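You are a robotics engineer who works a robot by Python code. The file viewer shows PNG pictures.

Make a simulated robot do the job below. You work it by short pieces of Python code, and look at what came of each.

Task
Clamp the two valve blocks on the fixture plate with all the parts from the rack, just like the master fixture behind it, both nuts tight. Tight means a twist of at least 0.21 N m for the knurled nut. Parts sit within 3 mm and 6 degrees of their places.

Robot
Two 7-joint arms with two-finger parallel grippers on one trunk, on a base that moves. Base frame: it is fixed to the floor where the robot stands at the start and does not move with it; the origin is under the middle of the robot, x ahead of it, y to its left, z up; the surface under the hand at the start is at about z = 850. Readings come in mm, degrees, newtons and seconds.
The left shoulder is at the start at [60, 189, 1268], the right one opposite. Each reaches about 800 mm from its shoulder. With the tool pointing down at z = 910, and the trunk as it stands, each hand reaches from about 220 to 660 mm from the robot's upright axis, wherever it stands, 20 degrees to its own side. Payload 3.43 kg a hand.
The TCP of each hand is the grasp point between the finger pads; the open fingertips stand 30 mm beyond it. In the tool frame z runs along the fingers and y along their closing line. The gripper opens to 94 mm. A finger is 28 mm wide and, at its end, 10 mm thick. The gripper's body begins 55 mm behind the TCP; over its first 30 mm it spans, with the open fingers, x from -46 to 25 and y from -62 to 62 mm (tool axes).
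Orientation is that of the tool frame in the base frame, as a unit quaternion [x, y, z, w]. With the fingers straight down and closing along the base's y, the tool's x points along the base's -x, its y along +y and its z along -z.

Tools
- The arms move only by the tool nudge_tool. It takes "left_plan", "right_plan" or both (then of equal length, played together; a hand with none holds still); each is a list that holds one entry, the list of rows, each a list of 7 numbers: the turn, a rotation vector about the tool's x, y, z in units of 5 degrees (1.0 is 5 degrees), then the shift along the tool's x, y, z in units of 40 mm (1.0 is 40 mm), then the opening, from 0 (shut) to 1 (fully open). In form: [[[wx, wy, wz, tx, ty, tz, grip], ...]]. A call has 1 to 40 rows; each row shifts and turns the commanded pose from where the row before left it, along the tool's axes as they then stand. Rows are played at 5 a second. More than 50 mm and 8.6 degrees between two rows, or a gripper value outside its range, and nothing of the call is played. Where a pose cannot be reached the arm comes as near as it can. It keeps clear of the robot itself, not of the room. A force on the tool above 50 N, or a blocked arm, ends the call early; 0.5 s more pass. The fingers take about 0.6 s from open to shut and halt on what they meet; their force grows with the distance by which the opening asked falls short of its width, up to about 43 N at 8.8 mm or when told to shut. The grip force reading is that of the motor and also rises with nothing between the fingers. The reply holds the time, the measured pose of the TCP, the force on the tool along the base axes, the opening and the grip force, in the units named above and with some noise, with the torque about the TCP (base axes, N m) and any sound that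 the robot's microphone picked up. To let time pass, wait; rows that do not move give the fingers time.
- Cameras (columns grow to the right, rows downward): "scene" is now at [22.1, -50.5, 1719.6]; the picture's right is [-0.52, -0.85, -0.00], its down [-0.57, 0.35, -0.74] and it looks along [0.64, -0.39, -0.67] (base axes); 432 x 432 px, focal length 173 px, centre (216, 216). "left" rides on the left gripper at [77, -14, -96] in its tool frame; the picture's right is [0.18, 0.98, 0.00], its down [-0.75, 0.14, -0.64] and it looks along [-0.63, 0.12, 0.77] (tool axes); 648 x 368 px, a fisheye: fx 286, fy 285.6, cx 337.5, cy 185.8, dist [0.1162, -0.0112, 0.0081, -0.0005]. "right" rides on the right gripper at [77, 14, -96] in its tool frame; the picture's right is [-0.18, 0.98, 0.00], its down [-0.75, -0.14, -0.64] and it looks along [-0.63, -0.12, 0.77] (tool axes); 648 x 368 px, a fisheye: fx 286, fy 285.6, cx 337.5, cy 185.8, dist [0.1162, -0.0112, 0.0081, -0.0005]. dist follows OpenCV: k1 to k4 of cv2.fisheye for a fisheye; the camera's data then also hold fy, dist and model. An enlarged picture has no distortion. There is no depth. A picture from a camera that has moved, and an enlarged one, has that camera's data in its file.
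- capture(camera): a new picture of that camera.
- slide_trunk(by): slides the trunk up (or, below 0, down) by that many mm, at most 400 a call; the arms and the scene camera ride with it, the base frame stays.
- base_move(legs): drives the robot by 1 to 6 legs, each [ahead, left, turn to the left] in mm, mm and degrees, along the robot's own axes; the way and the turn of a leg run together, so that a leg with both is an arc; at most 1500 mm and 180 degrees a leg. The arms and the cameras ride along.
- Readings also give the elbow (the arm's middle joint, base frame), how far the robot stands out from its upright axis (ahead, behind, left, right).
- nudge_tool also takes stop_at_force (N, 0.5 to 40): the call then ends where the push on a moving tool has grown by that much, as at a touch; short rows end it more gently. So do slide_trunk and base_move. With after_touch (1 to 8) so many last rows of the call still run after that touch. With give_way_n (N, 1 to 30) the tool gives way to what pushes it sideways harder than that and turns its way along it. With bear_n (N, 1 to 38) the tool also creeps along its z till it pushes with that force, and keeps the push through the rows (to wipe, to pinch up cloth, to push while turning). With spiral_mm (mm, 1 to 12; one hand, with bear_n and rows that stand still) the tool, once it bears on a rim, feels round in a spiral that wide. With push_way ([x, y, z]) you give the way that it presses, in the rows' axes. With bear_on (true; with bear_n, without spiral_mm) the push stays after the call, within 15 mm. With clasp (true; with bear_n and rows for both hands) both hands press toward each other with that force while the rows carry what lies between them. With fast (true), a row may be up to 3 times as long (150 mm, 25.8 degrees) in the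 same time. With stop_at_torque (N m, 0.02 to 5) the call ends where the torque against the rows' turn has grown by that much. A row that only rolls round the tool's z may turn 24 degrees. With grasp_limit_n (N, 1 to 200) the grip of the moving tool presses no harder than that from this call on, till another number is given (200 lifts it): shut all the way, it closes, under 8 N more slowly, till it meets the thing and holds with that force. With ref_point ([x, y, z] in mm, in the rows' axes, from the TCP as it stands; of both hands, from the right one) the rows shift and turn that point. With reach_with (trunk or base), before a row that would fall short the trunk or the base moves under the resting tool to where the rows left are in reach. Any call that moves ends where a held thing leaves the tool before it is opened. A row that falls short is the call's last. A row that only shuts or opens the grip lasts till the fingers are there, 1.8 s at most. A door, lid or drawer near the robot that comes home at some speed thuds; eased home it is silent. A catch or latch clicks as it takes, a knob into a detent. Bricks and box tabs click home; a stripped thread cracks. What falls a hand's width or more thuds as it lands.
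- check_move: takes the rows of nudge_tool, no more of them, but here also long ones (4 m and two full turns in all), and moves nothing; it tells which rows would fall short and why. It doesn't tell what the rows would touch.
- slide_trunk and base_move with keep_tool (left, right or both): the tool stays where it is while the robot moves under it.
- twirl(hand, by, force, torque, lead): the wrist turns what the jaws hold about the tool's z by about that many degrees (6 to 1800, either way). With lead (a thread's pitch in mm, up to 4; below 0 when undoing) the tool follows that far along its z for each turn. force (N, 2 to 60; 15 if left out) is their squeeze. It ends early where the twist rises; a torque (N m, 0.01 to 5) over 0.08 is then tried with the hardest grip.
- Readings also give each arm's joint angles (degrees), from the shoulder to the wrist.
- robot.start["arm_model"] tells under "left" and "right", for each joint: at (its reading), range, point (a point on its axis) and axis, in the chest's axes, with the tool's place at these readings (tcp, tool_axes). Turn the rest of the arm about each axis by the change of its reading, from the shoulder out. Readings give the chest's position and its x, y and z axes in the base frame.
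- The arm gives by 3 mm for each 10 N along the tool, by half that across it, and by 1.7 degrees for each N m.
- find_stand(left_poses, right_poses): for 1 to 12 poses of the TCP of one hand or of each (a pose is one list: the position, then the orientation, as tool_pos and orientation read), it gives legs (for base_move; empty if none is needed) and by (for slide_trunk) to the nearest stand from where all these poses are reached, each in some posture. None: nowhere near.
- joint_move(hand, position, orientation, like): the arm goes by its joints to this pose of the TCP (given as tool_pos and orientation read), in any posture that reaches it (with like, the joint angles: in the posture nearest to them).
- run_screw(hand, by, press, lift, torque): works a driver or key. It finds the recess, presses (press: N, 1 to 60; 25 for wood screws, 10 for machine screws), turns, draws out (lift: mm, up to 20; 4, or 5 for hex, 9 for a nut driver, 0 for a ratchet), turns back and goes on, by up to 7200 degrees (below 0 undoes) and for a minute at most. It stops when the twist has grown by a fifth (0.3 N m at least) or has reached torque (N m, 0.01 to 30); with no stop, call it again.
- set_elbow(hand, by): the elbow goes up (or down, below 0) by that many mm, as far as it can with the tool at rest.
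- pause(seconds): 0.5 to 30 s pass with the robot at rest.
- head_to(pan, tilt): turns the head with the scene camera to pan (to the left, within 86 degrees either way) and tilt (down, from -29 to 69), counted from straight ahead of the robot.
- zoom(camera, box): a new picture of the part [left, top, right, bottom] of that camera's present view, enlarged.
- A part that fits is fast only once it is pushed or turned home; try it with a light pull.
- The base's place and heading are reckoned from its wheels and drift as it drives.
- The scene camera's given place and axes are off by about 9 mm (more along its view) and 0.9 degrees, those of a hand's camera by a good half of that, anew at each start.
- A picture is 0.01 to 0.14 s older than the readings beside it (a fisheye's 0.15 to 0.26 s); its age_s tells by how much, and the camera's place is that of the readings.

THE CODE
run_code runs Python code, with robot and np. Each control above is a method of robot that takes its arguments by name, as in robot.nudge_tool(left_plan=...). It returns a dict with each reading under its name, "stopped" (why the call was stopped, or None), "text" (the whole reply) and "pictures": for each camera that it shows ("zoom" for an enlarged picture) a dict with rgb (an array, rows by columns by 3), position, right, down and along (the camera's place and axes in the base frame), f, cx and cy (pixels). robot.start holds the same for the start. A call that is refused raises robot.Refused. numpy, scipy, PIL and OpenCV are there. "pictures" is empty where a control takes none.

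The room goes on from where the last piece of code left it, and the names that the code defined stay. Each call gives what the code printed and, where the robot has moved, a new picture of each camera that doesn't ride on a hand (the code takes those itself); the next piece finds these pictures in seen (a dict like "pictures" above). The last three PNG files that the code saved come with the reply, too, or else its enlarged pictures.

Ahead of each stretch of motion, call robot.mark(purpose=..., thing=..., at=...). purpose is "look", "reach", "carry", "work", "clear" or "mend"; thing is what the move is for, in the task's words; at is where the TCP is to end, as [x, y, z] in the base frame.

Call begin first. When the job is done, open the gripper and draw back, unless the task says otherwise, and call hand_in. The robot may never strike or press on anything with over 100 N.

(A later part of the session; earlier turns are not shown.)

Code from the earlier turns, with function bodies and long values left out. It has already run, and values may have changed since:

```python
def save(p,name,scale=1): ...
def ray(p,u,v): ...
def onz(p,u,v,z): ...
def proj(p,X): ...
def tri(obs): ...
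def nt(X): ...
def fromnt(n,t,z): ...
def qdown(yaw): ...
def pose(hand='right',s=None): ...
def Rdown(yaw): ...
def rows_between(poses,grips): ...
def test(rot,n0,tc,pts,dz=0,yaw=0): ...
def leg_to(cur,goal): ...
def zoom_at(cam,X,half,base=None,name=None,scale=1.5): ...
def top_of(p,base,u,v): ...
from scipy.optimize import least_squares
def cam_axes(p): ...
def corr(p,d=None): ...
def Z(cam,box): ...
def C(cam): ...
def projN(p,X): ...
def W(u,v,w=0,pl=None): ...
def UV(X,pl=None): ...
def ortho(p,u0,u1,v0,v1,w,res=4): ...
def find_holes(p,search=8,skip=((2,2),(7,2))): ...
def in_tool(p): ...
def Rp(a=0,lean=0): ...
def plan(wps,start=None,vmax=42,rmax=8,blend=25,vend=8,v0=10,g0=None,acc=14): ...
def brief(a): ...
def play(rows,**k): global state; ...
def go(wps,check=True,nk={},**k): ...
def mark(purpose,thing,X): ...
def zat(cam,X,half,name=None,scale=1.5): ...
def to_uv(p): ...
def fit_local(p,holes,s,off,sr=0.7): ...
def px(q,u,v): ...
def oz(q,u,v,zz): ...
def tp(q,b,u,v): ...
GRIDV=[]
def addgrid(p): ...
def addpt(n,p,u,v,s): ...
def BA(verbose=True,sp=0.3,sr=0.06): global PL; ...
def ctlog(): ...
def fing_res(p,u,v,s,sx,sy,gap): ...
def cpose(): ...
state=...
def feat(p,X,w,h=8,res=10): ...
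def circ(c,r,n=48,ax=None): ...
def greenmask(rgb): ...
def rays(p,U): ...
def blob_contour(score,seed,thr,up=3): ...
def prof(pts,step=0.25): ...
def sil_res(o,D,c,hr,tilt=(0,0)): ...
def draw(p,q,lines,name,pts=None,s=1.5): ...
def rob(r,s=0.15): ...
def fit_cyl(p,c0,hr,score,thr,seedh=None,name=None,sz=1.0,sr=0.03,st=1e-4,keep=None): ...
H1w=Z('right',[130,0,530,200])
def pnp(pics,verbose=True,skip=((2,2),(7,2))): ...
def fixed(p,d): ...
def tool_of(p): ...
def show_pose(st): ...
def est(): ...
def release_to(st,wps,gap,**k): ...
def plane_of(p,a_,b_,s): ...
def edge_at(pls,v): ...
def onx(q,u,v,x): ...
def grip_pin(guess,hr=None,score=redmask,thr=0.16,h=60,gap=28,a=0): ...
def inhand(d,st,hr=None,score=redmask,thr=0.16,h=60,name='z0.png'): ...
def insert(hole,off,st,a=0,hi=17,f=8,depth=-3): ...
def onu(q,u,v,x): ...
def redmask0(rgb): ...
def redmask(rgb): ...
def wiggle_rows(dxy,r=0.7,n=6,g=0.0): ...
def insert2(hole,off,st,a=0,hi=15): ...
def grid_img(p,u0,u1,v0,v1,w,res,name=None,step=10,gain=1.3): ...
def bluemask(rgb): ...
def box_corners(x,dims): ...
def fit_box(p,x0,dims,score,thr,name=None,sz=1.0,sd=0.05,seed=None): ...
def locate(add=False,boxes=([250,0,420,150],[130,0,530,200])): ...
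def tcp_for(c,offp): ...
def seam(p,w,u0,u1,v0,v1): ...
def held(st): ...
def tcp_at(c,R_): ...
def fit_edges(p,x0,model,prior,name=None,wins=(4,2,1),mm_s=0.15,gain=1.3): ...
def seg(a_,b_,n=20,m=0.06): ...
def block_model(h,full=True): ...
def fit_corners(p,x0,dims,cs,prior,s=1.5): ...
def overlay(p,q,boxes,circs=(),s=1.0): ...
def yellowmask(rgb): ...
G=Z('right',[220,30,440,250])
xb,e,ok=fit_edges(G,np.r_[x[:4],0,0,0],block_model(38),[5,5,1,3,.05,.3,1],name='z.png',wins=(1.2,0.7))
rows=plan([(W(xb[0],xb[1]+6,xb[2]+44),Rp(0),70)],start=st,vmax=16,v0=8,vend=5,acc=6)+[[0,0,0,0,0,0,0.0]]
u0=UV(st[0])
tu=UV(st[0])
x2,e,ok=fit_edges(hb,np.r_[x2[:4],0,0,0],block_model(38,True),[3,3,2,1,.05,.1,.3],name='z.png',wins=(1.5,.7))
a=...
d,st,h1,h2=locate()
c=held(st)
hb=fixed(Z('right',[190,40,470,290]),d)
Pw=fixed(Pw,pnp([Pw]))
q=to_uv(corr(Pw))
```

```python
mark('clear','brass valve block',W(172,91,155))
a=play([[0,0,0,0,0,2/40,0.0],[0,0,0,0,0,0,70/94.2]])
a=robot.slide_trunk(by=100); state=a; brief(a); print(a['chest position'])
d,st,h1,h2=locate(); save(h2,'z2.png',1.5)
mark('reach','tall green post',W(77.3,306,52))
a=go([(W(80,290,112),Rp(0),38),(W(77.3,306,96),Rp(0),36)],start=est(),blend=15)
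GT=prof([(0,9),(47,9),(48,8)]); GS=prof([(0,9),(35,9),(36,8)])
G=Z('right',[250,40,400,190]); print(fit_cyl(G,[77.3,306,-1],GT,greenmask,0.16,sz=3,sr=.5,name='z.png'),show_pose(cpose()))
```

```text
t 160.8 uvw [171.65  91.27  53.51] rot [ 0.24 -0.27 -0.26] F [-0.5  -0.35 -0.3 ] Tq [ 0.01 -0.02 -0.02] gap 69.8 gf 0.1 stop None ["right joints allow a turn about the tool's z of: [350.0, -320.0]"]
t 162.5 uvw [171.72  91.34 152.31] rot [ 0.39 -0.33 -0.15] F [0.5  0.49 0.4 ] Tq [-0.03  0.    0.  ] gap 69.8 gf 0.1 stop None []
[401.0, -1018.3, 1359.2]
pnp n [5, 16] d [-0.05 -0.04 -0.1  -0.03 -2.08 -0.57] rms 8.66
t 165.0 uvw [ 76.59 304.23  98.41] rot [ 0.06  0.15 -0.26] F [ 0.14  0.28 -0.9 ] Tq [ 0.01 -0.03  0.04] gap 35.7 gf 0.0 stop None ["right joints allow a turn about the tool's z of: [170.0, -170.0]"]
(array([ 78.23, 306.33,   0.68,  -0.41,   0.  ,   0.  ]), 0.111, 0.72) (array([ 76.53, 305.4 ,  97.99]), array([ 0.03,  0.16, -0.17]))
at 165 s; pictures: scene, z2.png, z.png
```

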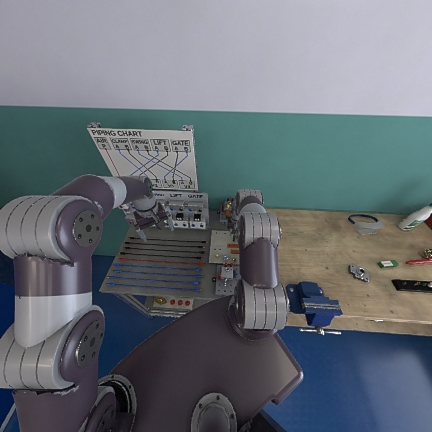

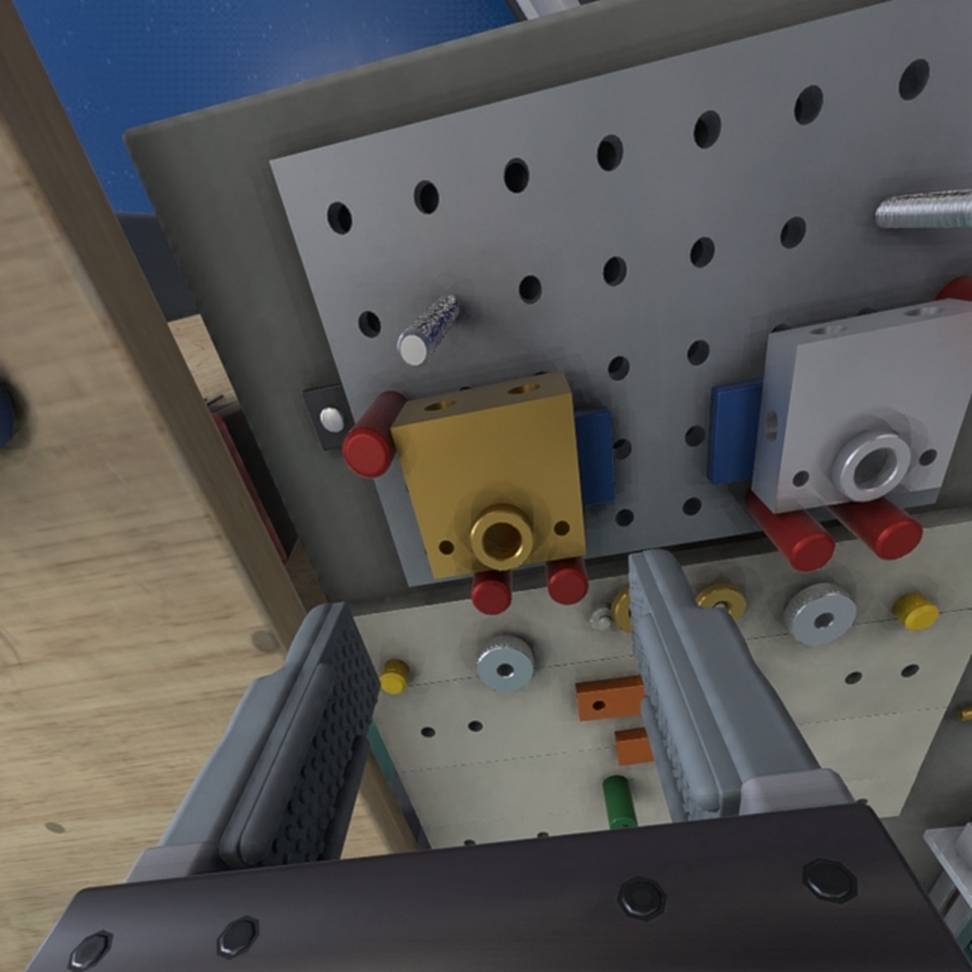

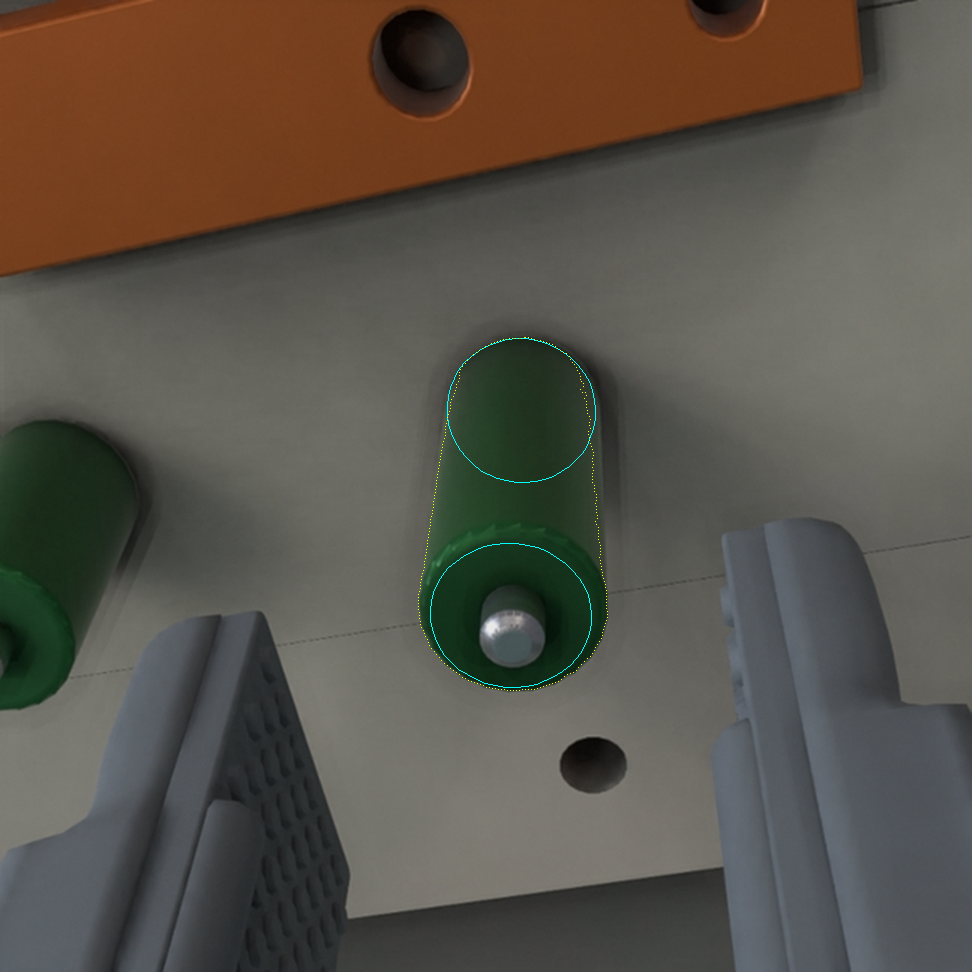

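```python
SKIP={(2,2),(7,2),(1,3),(8,3),(2,5),(3,5),(6,5),(7,5),(2,4),(3,4),(6,4),(7,4),(2,3),(3,3),(6,3),(7,3)}
def pnp(pics,verbose=True,skip=None):
    obs=[]
    for p in pics:
        for k,v in find_holes(p,skip=SKIP if skip is None else skip).items(): obs.append((p,W(30*(k[0]-1.),30*(k[1]-1.)),v[0],k))
    for it in range(6):
        res=lambda d: np.array([(projN(cq,X)[0]-U)/(0.25*max(1,p['f']/600)) for cqs in [{id(p):corr(corr(p),d) for p in pics}] for p,X,U,k in obs for cq in [cqs[id(p)]]])
        o=least_squares(lambda d: np.r_[res(d).ravel(),d[:3]/0.15,d[3:]/1.2],np.zeros(6),loss='soft_l1')
        e=np.linalg.norm(res(o.x),axis=1)
        if e.max()<3.5: break
        obs.pop(int(e.argmax()))
    if verbose: print('pnp n',len(obs),'d',o.x,'rms',np.sqrt(np.mean(o.fun**2)).round(2))
    return o.x
print(fit_cyl(G,[77.3,306,-1],GT,greenmask,0.08,sz=3,sr=.5))
G2,st=grip_pin(np.array([78,306,-0.5]),hr=GT,score=greenmask,thr=0.08,h=53,gap=30)
assert 15<state['right_finger_gap']<19
st=est(); u0=UV(st[0])
mark('carry','tall green post',W(180,0,53))
a=go([(W(u0[0],u0[1],136),None,0),(W(125,30,136),None,0),(W(180,0,134),Rp(0),0),(W(180,0,76),Rp(0),0)],start=st,blend=28,v0=7,acc=12)
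def locate(add=False,boxes=([220,0,480,200],[130,0,560,260])):
    hs=[Z('right',b) for b in boxes]; d=pnp(hs); st=tool_of(fixed(hs[0],d)); return d,st,hs[0],hs[1]
d,st,h1,h2=locate(); print(show_pose(st)); off=inhand(d,st,hr=GT,score=greenmask,thr=0.08,h=53); save(h2,'z2.png',1.5)
```

```text
(array([ 78.35, 307.18,  -1.21,   0.02,  -0.  ,  -0.  ]), 0.037, 1.0)
pin [ 78.31 307.05  -0.94] 0.039 1.0 tcp [ 76.53 305.4   97.99]
t 166.7 uvw [ 78.44 306.62  51.61] rot [-0.12 -0.3   0.25] F [-1.13  0.43  1.5 ] Tq [0.03 0.07 0.01] gap 16.6 gf 43.0 stop None ["right joints allow a turn about the tool's z of: [170.0, -170.0]"]
t 170.2 uvw [181.02  -1.9   76.81] rot [ 0.04 -0.11  0.1 ] F [-0.14  0.57 -0.3 ] Tq [ 0.04  0.01 -0.02] gap 16.4 gf 43.3 stop None ["right joints allow a turn about the tool's z of: [200.0, -150.0]"]
pnp n 24 d [ 0.18 -0.05 -0.08  0.88  0.36  0.98] rms 0.48
(array([180.82,  -0.86,  75.72]), array([-0.04,  0.12,  0.09]))
held [180.87  -1.68  23.26] off [  0.06  -0.82 -52.47] 1.973 0.27
at 170 s; pictures: scene, z0.png, z2.png
```

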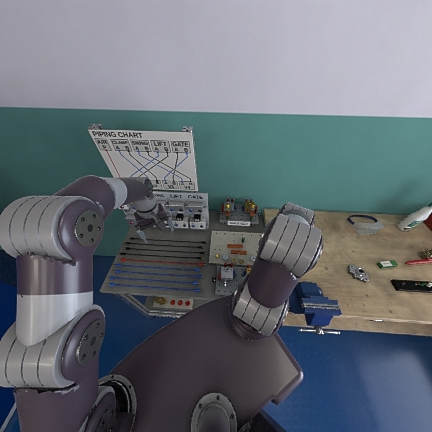

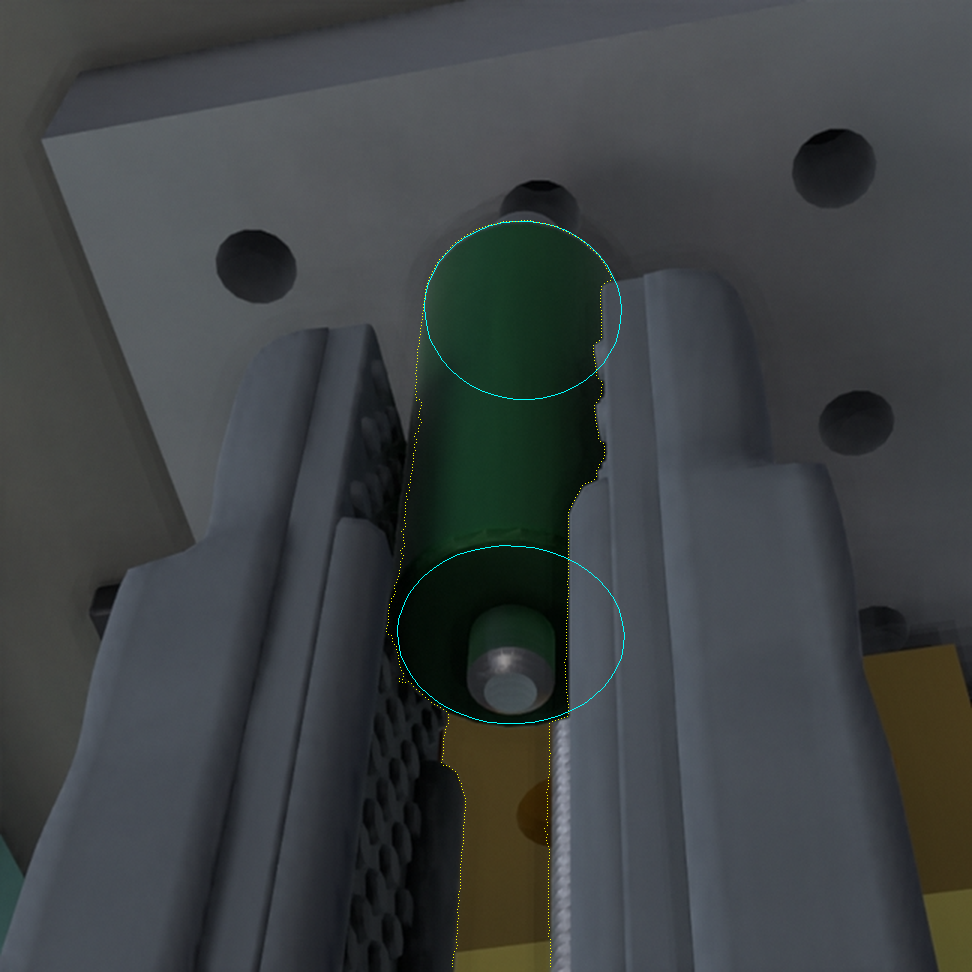

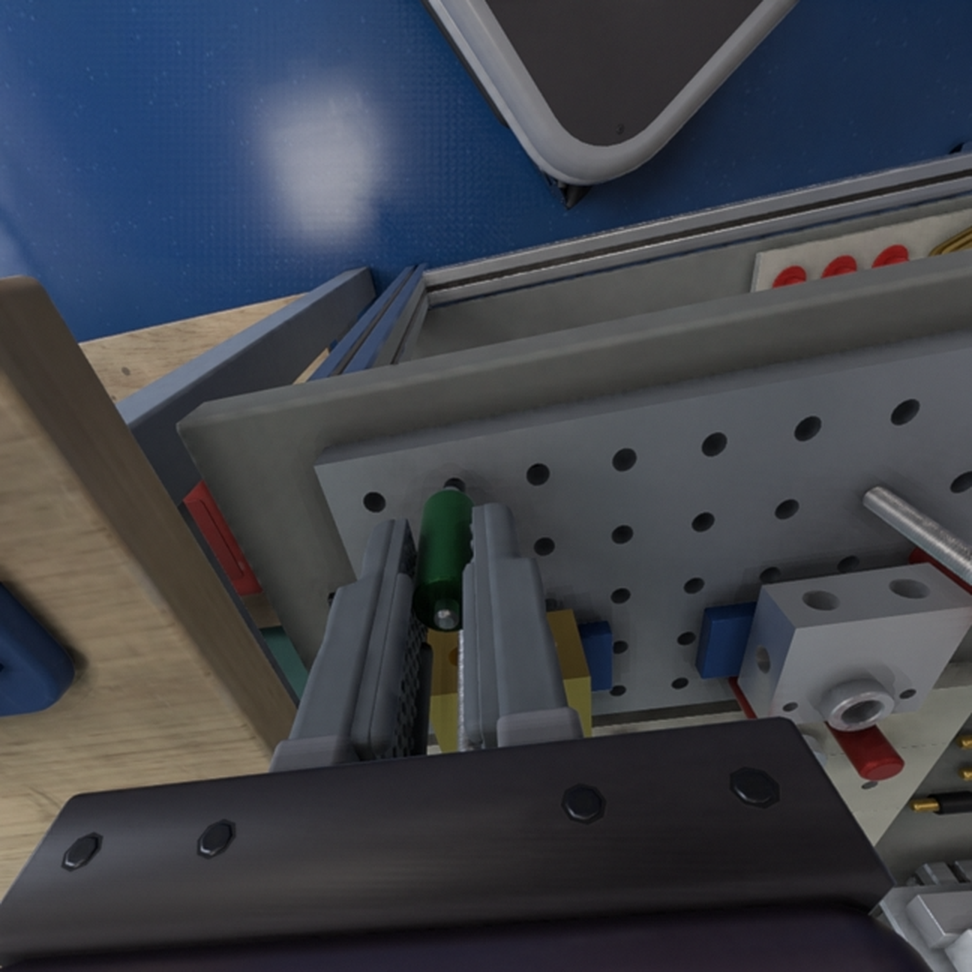

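```python
def insert2(hole,off,st,a=0,hi=15.5):
    ot=st[1].inv().apply(W(*off)-W(0,0,0)); R_=Rp(a); ow=R_.apply(ot)
    play(plan([(W(hole[0],hole[1],hi)-ow,R_,0)],start=st,vmax=7,v0=5,vend=3,acc=3),stop_at_force=6)
    d,st,h1,h2=locate(); foot=UV(st[0]+st[1].apply(ot)); print('foot at',foot)
    e=st[1].inv().apply(W(hole[0],hole[1],0)-W(foot[0],foot[1],0))
    assert np.linalg.norm(e)<3
    play(wiggle_rows(e[:2],n=5)+[[0,0,0,0,0,0,0.0]]*2,bear_n=7)
    d,st,h1,h2=locate(); foot=UV(st[0]+st[1].apply(ot)); print('foot at',foot); save(h1,'z.png',1.2)
    return d,st,foot
d,st,foot=insert2((180,0),off,st)
```

```text
t 170.9 uvw [177.92   0.8   68.01] rot [ 0.04 -0.11  0.1 ] F [ 0.21  0.21 -0.3 ] Tq [-0.01  0.    0.  ] gap 16.4 gf 42.8 stop None ["right joints allow a turn about the tool's z of: [200.0, -150.0]"]
pnp n 23 d [ 0.03 -0.04  0.05 -0.36  0.26  0.02] rms 0.41
foot at [179.67   0.79  16.58]
t 173.5 uvw [180.25   0.86  53.81] rot [ 0.09 -0.21  0.25] F [2.49 2.32 3.9 ] Tq [ 0.12 -0.13  0.03] gap 16.4 gf 43.5 stop None ["right joints allow a turn about the tool's z of: [200.0, -150.0]"]
pnp n 18 d [-0.01  0.11  0.08  0.22 -1.76  0.31] rms 0.52
foot at [179.92   0.26  -0.15]
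at 174 s; pictures: scene, z.png
```

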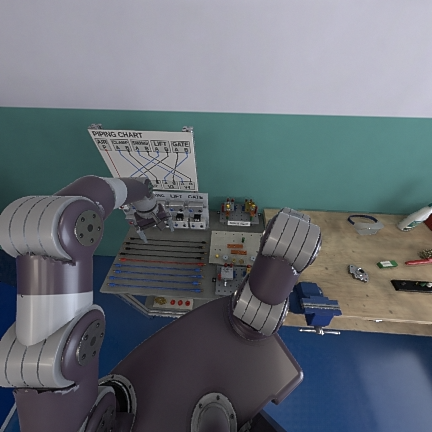

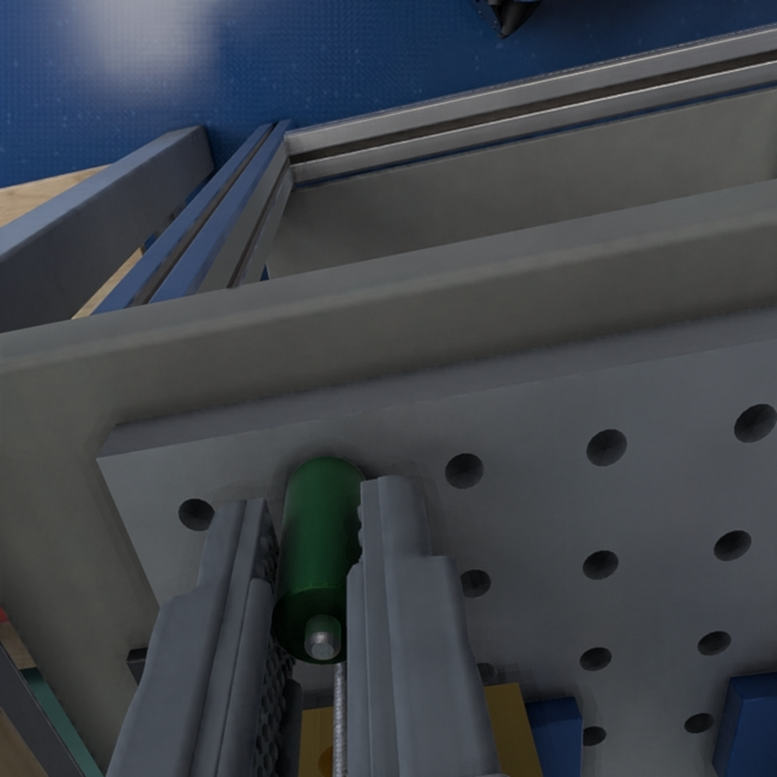

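```python
SKIP|={(7,1)}
tu=UV(st[0])
mark('reach','short green post',W(133.5,306,43))
a=release_to(st,[(W(tu[0],tu[1],146),None,34),(W(135,280,118),None,36),(W(134,306,84),Rp(0),36)],31,blend=18)
G2,st=grip_pin(np.array([134,306.5,-0.5]),hr=GS,score=greenmask,thr=0.08,h=44,gap=30)
assert 15<state['right_finger_gap']<19
st=est(); u0=UV(st[0])
mark('carry','short green post',W(30,0,44))
a=go([(W(u0[0],u0[1],128),None,0),(W(88,30,128),None,0),(W(30,0,126),Rp(0),0),(W(30,0,67),Rp(0),0)],start=st,blend=28,v0=7,acc=12)
def greenmask2(rgb):
    f=rgb.astype(float); return greenmask(rgb)-2*np.maximum(f[...,0]-f[...,1],0)/(f.sum(2)/3+15)
d,st,h1,h2=locate(); print(show_pose(st)); off=inhand(d,st,hr=GS,score=greenmask2,thr=0.08,h=44); save(h2,'z2.png',1.5)
```

```text
t 177.0 uvw [132.53 303.88  85.21] rot [ 0.21  0.09 -0.11] F [-0.07 -0.49  1.3 ] Tq [ 0.01 -0.   -0.01] gap 35.6 gf 0.0 stop None ["right joints allow a turn about the tool's z of: [170.0, -160.0]"]
pin [133.31 306.2   -2.02] 0.041 1.0 tcp [133.26 304.45  85.07]
t 179.0 uvw [133.88 305.78  40.21] rot [-0.11 -0.04  0.1 ] F [2.9  0.48 2.3 ] Tq [ 0.01 -0.12 -0.01] gap 16.3 gf 43.0 stop None ["right joints allow a turn about the tool's z of: [170.0, -160.0]"]
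t 182.4 uvw [29.92 -0.1  67.21] rot [ 0.32  0.13 -0.15] F [-0.21  0.5  -0.5 ] Tq [-0.01 -0.01  0.04] gap 16.3 gf 43.1 stop None ["right joints allow a turn about the tool's z of: [150.0, -190.0]"]
pnp n 13 d [ 0.04  0.01 -0.02 -1.5  -1.68 -0.5 ] rms 0.54
(array([30.85, -1.11, 64.31]), array([ 0.1 ,  0.24, -0.14]))
held [31.1  -0.69 22.46] off [  0.24   0.42 -41.85] 0.604 0.44
at 182 s; pictures: scene, z0.png, z2.png
```

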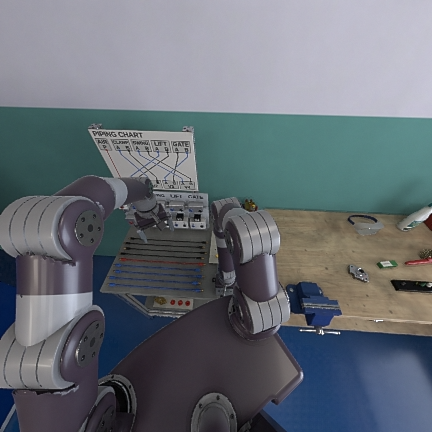

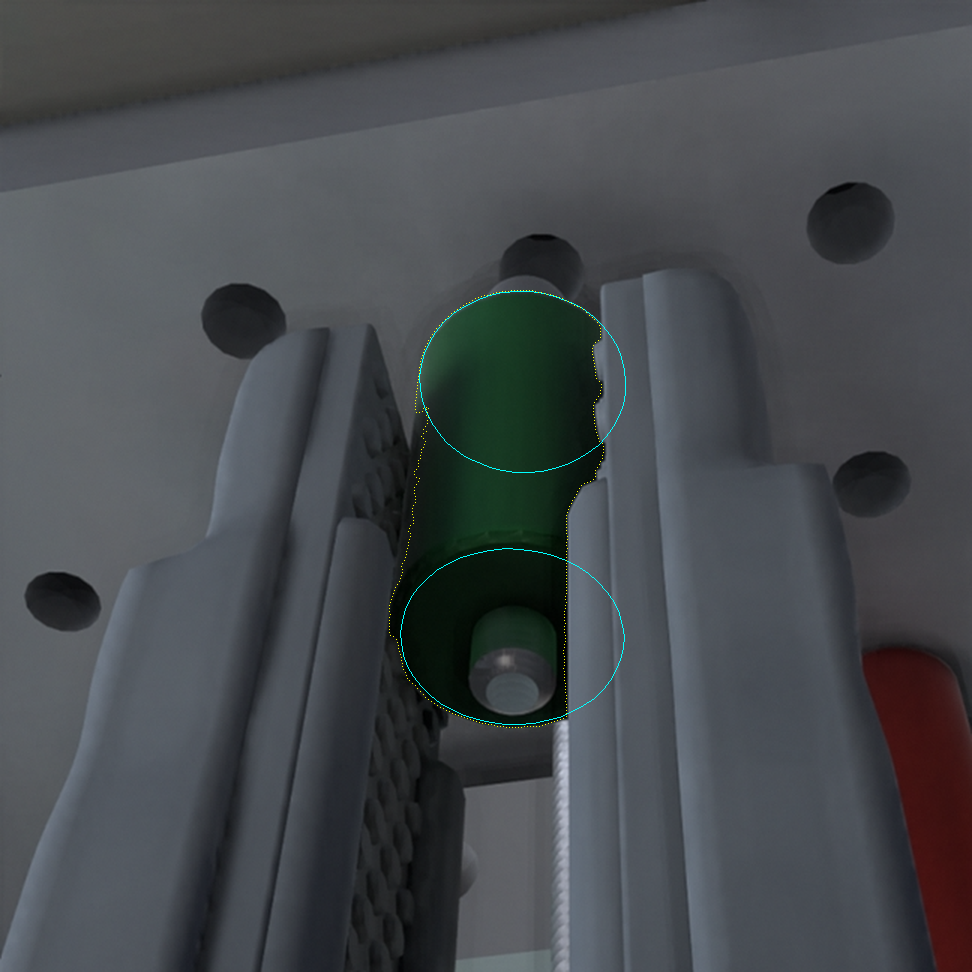

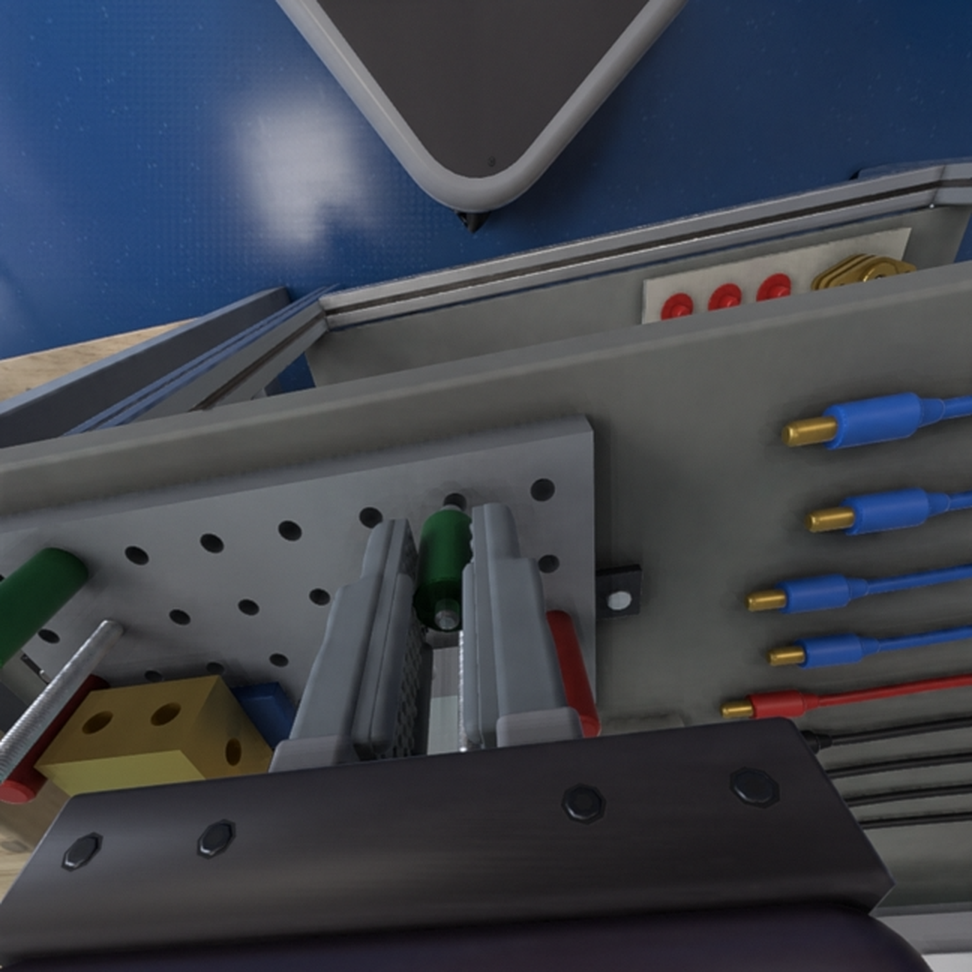

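```python
d,st,foot=insert2((30,0),off,st)
assert foot[2]<2
SKIP|={(2,1)}
tu=UV(st[0])
mark('reach','orange strap clamp',W(79.4,265.8,30))
a=release_to(st,[(W(tu[0],tu[1],134),None,34),(W(76,245,105),Rp(-84),32),(W(79.4,265.8,62),Rp(-88.5),30)],31,blend=16,rmax=8.4)
def orangemask(rgb):
    f=rgb.astype(float); return (f[...,0]-f[...,2])/(f.sum(2)/3+15)
G=Z('right',[220,10,440,230]); print(show_pose(cpose())); save(G,'z.png',1.5)
grid_img(G,30,140,245,290,9,10,'o.png')
```

```text
t 183.3 uvw [29.57  2.09 58.91] rot [ 0.13 -0.32 -0.11] F [0.07 0.07 0.7 ] Tq [-0.01 -0.01  0.03] gap 16.3 gf 42.5 stop None ["right joints allow a turn about the tool's z of: [150.0, -190.0]"]
pnp n 15 d [ 0.03  0.03 -0.12 -0.67 -1.31  0.13] rms 0.5
foot at [29.1   1.51 15.81]
t 185.7 uvw [30.06  0.46 41.61] rot [ 0.13 -0.32 -0.11] F [ 0.78  0.92 10.3 ] Tq [0.01 0.01 0.01] gap 16.3 gf 43.6 stop None ["right joints allow a turn about the tool's z of: [150.0, -190.0]"]
pnp n 14 d [-0.08 -0.03 -0.01 -1.03 -1.3  -0.9 ] rms 0.62
foot at [30.34  0.62 -0.62]
t 190.0 uvw [ 77.61 266.96  59.31] rot [ 0.28 -0.02 88.71] F [-0.28 -0.28 -0.5 ] Tq [0.01 0.02 0.01] gap 30.3 gf 0.1 stop None ["right joints allow a turn about the tool's z of: [80.0, -260.0]"]
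(array([ 78.03, 266.81,  59.39]), array([ 0.13,  0.06, 88.77]))
at 190 s; pictures: scene, z.png, o.png
```

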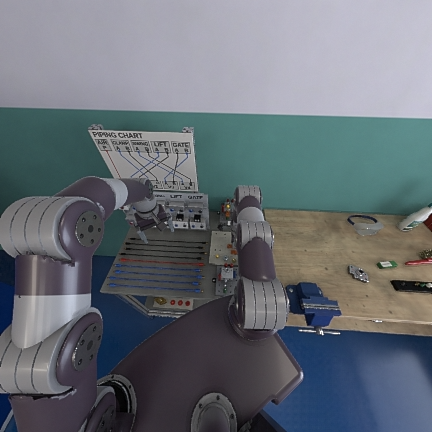

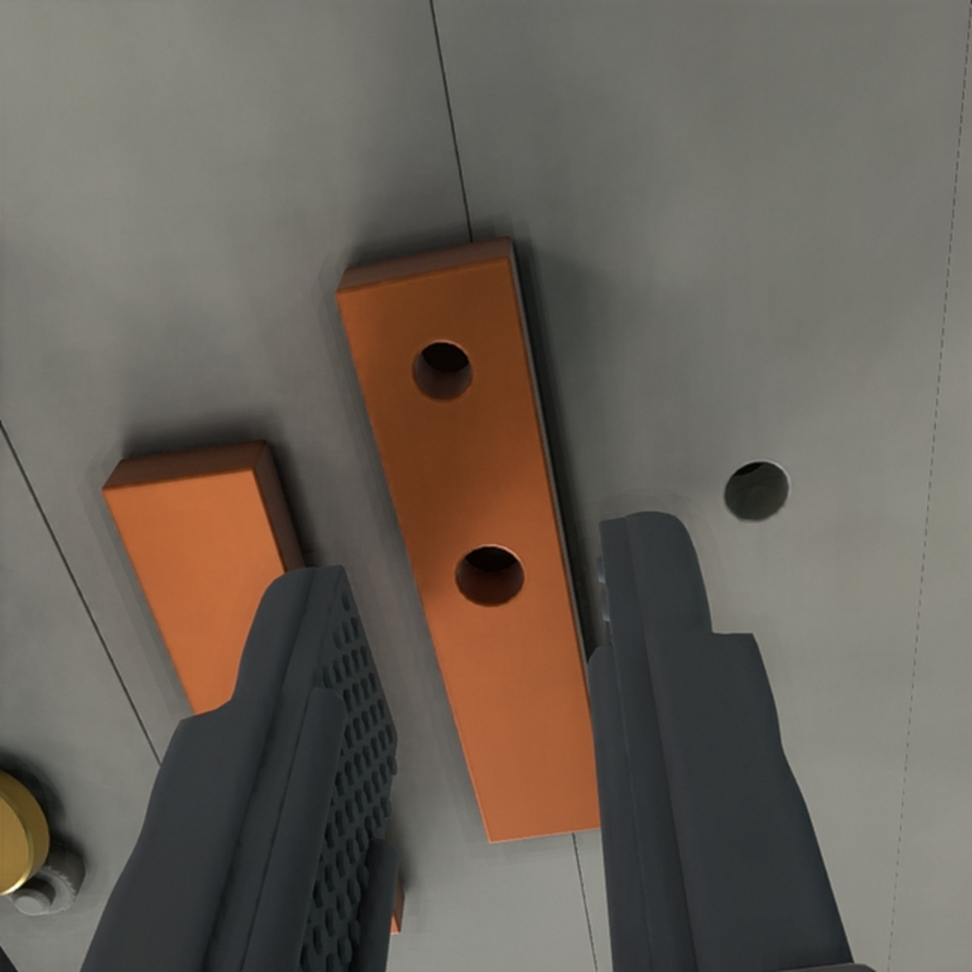

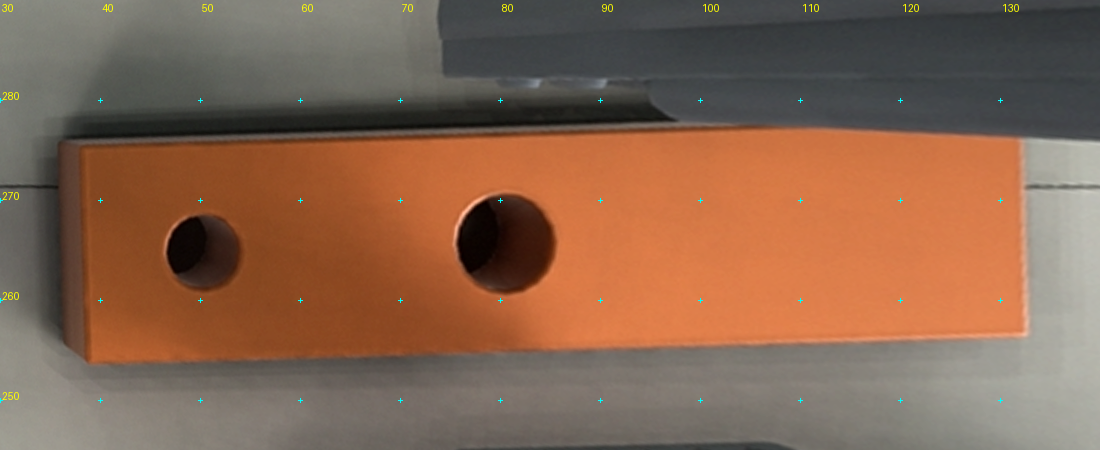

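```python
def strap_model(x):
    a_=np.radians(x[3]); M=np.array([[np.cos(a_),-np.sin(a_),0],[np.sin(a_),np.cos(a_),0],[0,0,1]])
    L=[circ([0,0,0],4.95,30),circ([-30,0,0],3.85,30),seg([-42,-11,-.3],[-15,-11,-.3],10),seg([52,-9,0],[52,9,0],8)]
    return [l_@M.T+x[:3] for l_ in L]
xs,e,ok=fit_edges(G,[80.5,265.7,9,1.7],strap_model,[3,3,1.5,3],wins=(1,.6),name='z0.png'); print(xs,e,ok)
st=tool_of(G)
rows=plan([(W(xs[0]+1,xs[1],xs[2]-10+31),Rp(-90+xs[3]),30)],start=st,g0=30/94.2,vmax=10,v0=6,vend=4,acc=4)+[[0,0,0,0,0,-0.7/40,30/94.2],[0,0,0,0,0,0,0.0]]
a=play(rows,stop_at_force=6,after_touch=2)
G2=Z('right',[220,10,440,230]); st=tool_of(G2); tu=UV(st[0])
x2,e,ok=fit_edges(G2,[tu[0]-1,tu[1],tu[2]-21.5,1.7],strap_model,[3,3,2,3],wins=(2.5,1,.6),name='z.png'); print(x2,e,ok,x2[:3]-tu,show_pose(st))
```

```text
[ 80.75 265.57   8.41   1.61] 0.084 0.94
t 192.4 uvw [ 81.85 265.38  28.81] rot [ 0.05 -0.12 88.25] F [ 0.14 -0.42  1.  ] Tq [0.01 0.01 0.01] gap 21.0 gf 42.9 stop stopped in row 7 (right hand): the force on the tool passed its limit at 69 N (the readings are from after the stop); the commanded pose is now the measured one ["right joints allow a turn about the tool's z of: [80.0, -260.0]", 'stops so far: 1, the hardest at 69 N', 'stopped in row 7 (right hand): the force on the tool passed its limit at 69 N (the readings are from after the stop); the commanded pose is now the measured one']
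[ 80.69 265.5    9.06   1.56] 0.078 0.81 [ -1.92  -0.27 -21.19] (array([ 82.61, 265.78,  30.25]), array([-0.08, -0.04, 88.25]))
at 192 s; hardest force stop 69 N; pictures: scene, z0.png, z.png
```

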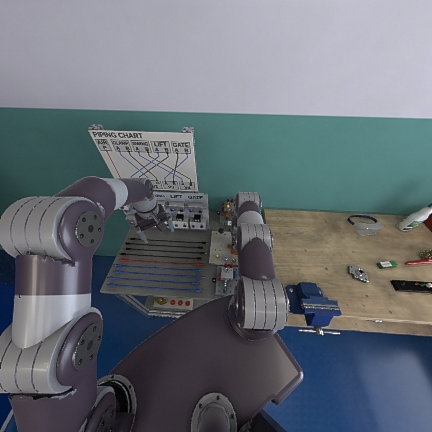

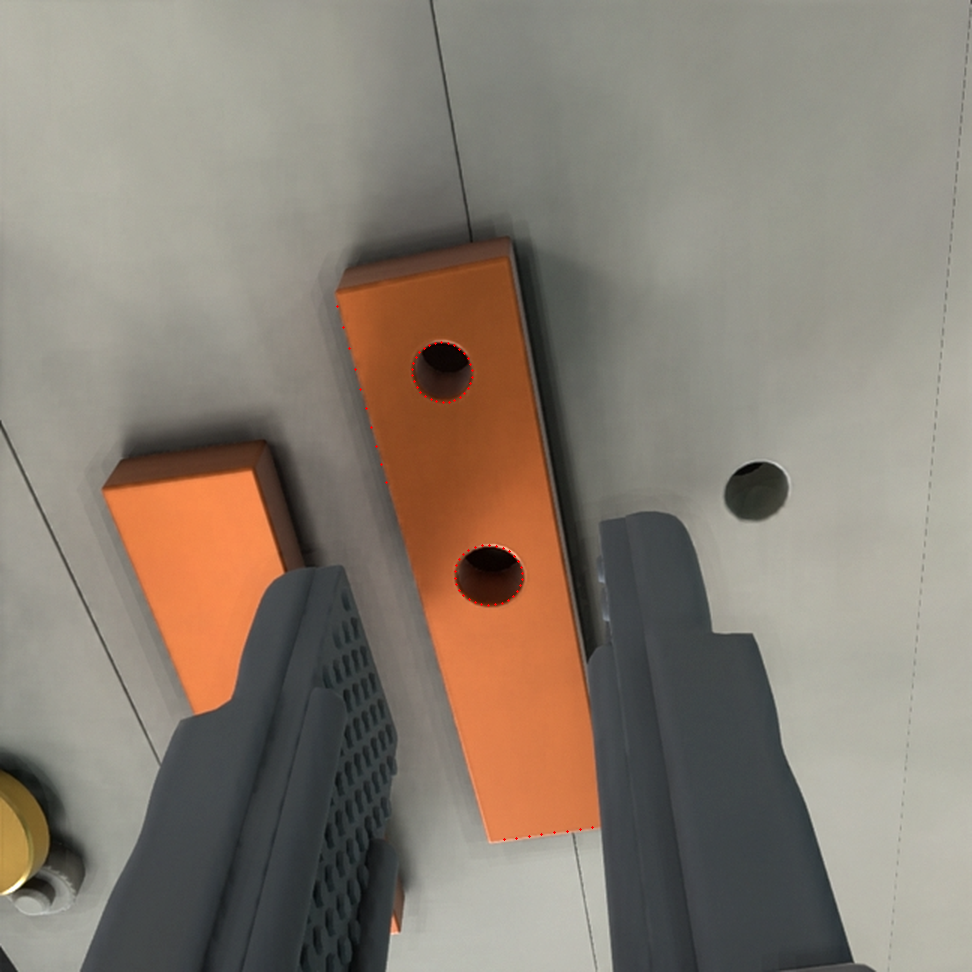

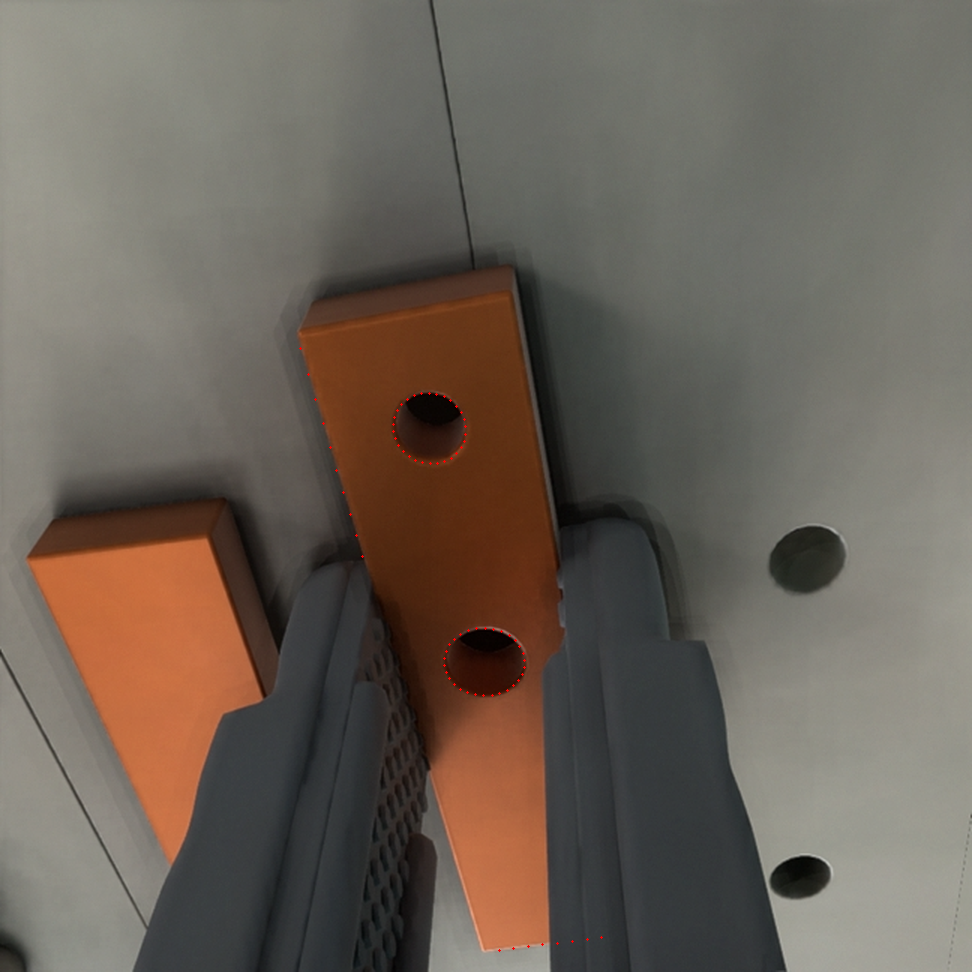

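```python
st=est(); u0=UV(st[0])
mark('carry','orange strap clamp',W(30,32,67))
a=go([(W(u0[0],u0[1],105),None,0),(W(31,45,142),Rp(-4),0),(W(30,32,141),Rp(0),0),(W(30,32,123),Rp(0),0)],start=st,blend=18,v0=6,acc=12,rmax=8.4,vend=5)
d,st,h1,h2=locate(); tu=UV(st[0]); print(show_pose(st)); save(h2,'z2.png',1.5)
hb=fixed(Z('right',[220,10,440,230]),d)
x2,e,ok=fit_edges(hb,[tu[0],tu[1]-1.9,tu[2]-21.2,90],strap_model,[3,3,.7,3],wins=(2,1,.6),name='z.png'); print(x2,e,ok,x2[:3]-tu)
```

```text
t 196.2 uvw [ 28.66  32.29 124.71] rot [-0.04  0.11 -0.26] F [-0.35  0.64 -0.6 ] Tq [ 0.    0.04 -0.02] gap 21.0 gf 43.0 stop None ["right joints allow a turn about the tool's z of: [150.0, -190.0]", 'stops so far: 1, the hardest at 69 N']
pnp n 20 d [ 0.07 -0.02  0.   -0.33 -1.29 -0.42] rms 0.46
(array([ 30.04,  30.05, 124.69]), array([-0.04,  0.22, -0.3 ]))
[ 30.17  28.4  101.79  90.5 ] 0.098 0.92 [  0.13  -1.65 -22.9 ]
at 196 s; pictures: scene, z2.png, z.png
```

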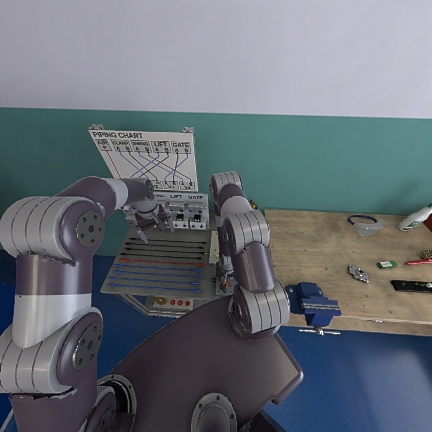

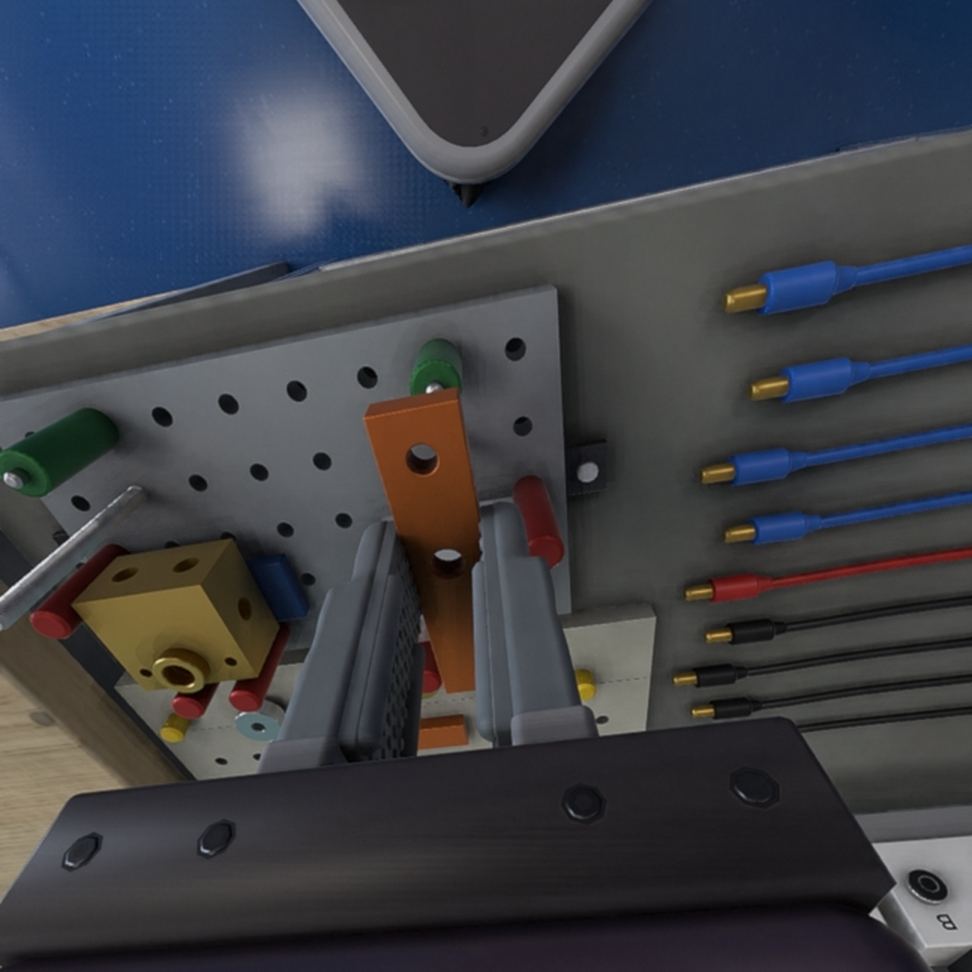

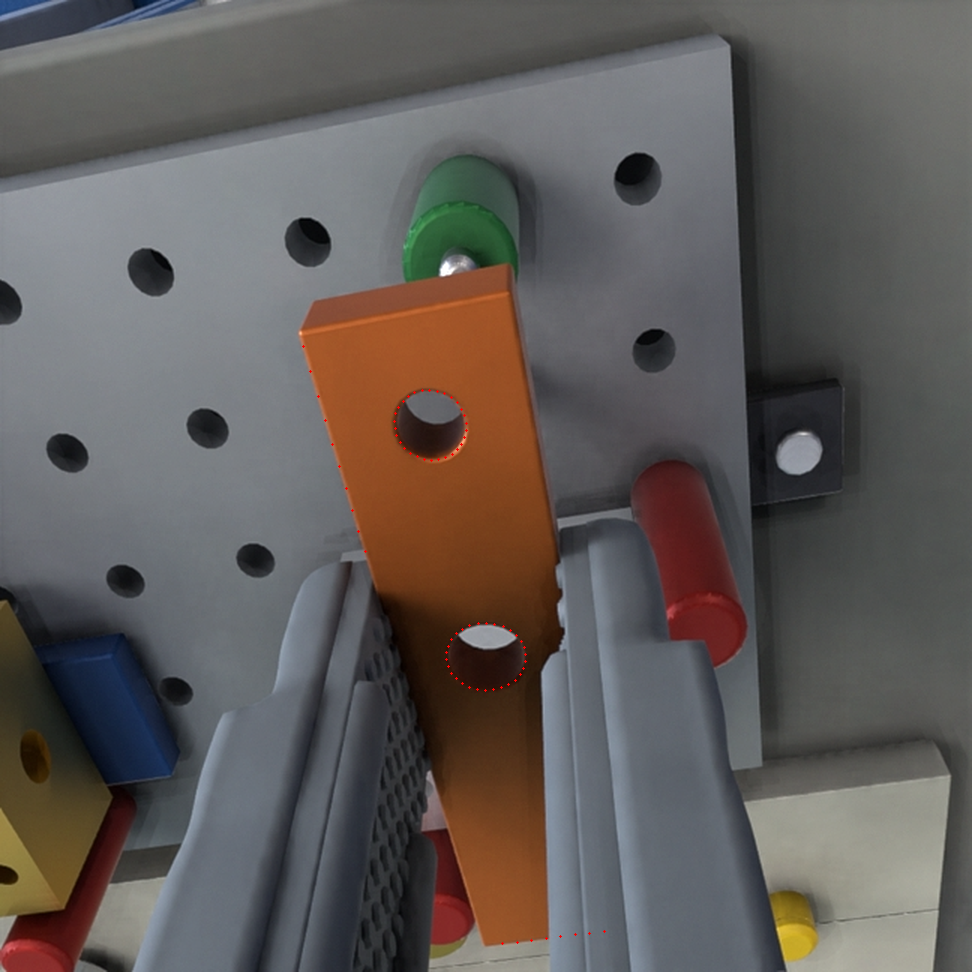

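```python
ot=st[1].inv().apply(W(tu[0]+0.1,tu[1]-2.0,tu[2]-32.3)-st[0])
R_=Rp(-0.2)
p1=tcp_at((30,30,88),R_); p2=tcp_at((30,30,79),R_); p3=tcp_at((30,30,47),R_)
rows=plan([(p1,R_,0)],start=st,vmax=3,v0=3,vend=2)+plan([(p2,None,0)],start=(p1,R_),vmax=2.3,v0=2,vend=2)+plan([(p3,None,0)],start=(p2,R_),vmax=5,v0=4,vend=3)
a=play(rows,stop_at_force=6)
d,st,h1,h2=locate(); c=held(st); print(c,show_pose(st)[1])
hb=fixed(Z('right',[220,10,440,230]),d)
x2,e,ok=fit_edges(hb,[c[0],c[1],c[2]+10,90],strap_model,[3,3,.7,3],wins=(1.5,1,.6),name='z.png'); print(x2,e,ok)
```

```text
t 199.4 uvw [29.51 32.99 76.51] rot [-0.06 -0.15  0.36] F [ 0.49 -0.21 -0.2 ] Tq [-0.01  0.02  0.02] gap 21.0 gf 43.1 stop None ["right joints allow a turn about the tool's z of: [150.0, -190.0]", 'stops so far: 1, the hardest at 69 N']
pnp n 18 d [ 0.04  0.08  0.07 -1.24 -1.78 -1.33] rms 0.55
[29.5  31.14 45.25] [-0.15 -0.1   0.2 ]
[29.58 31.4  54.91 89.82] 0.177 0.74
at 199 s; pictures: scene, z.png
```

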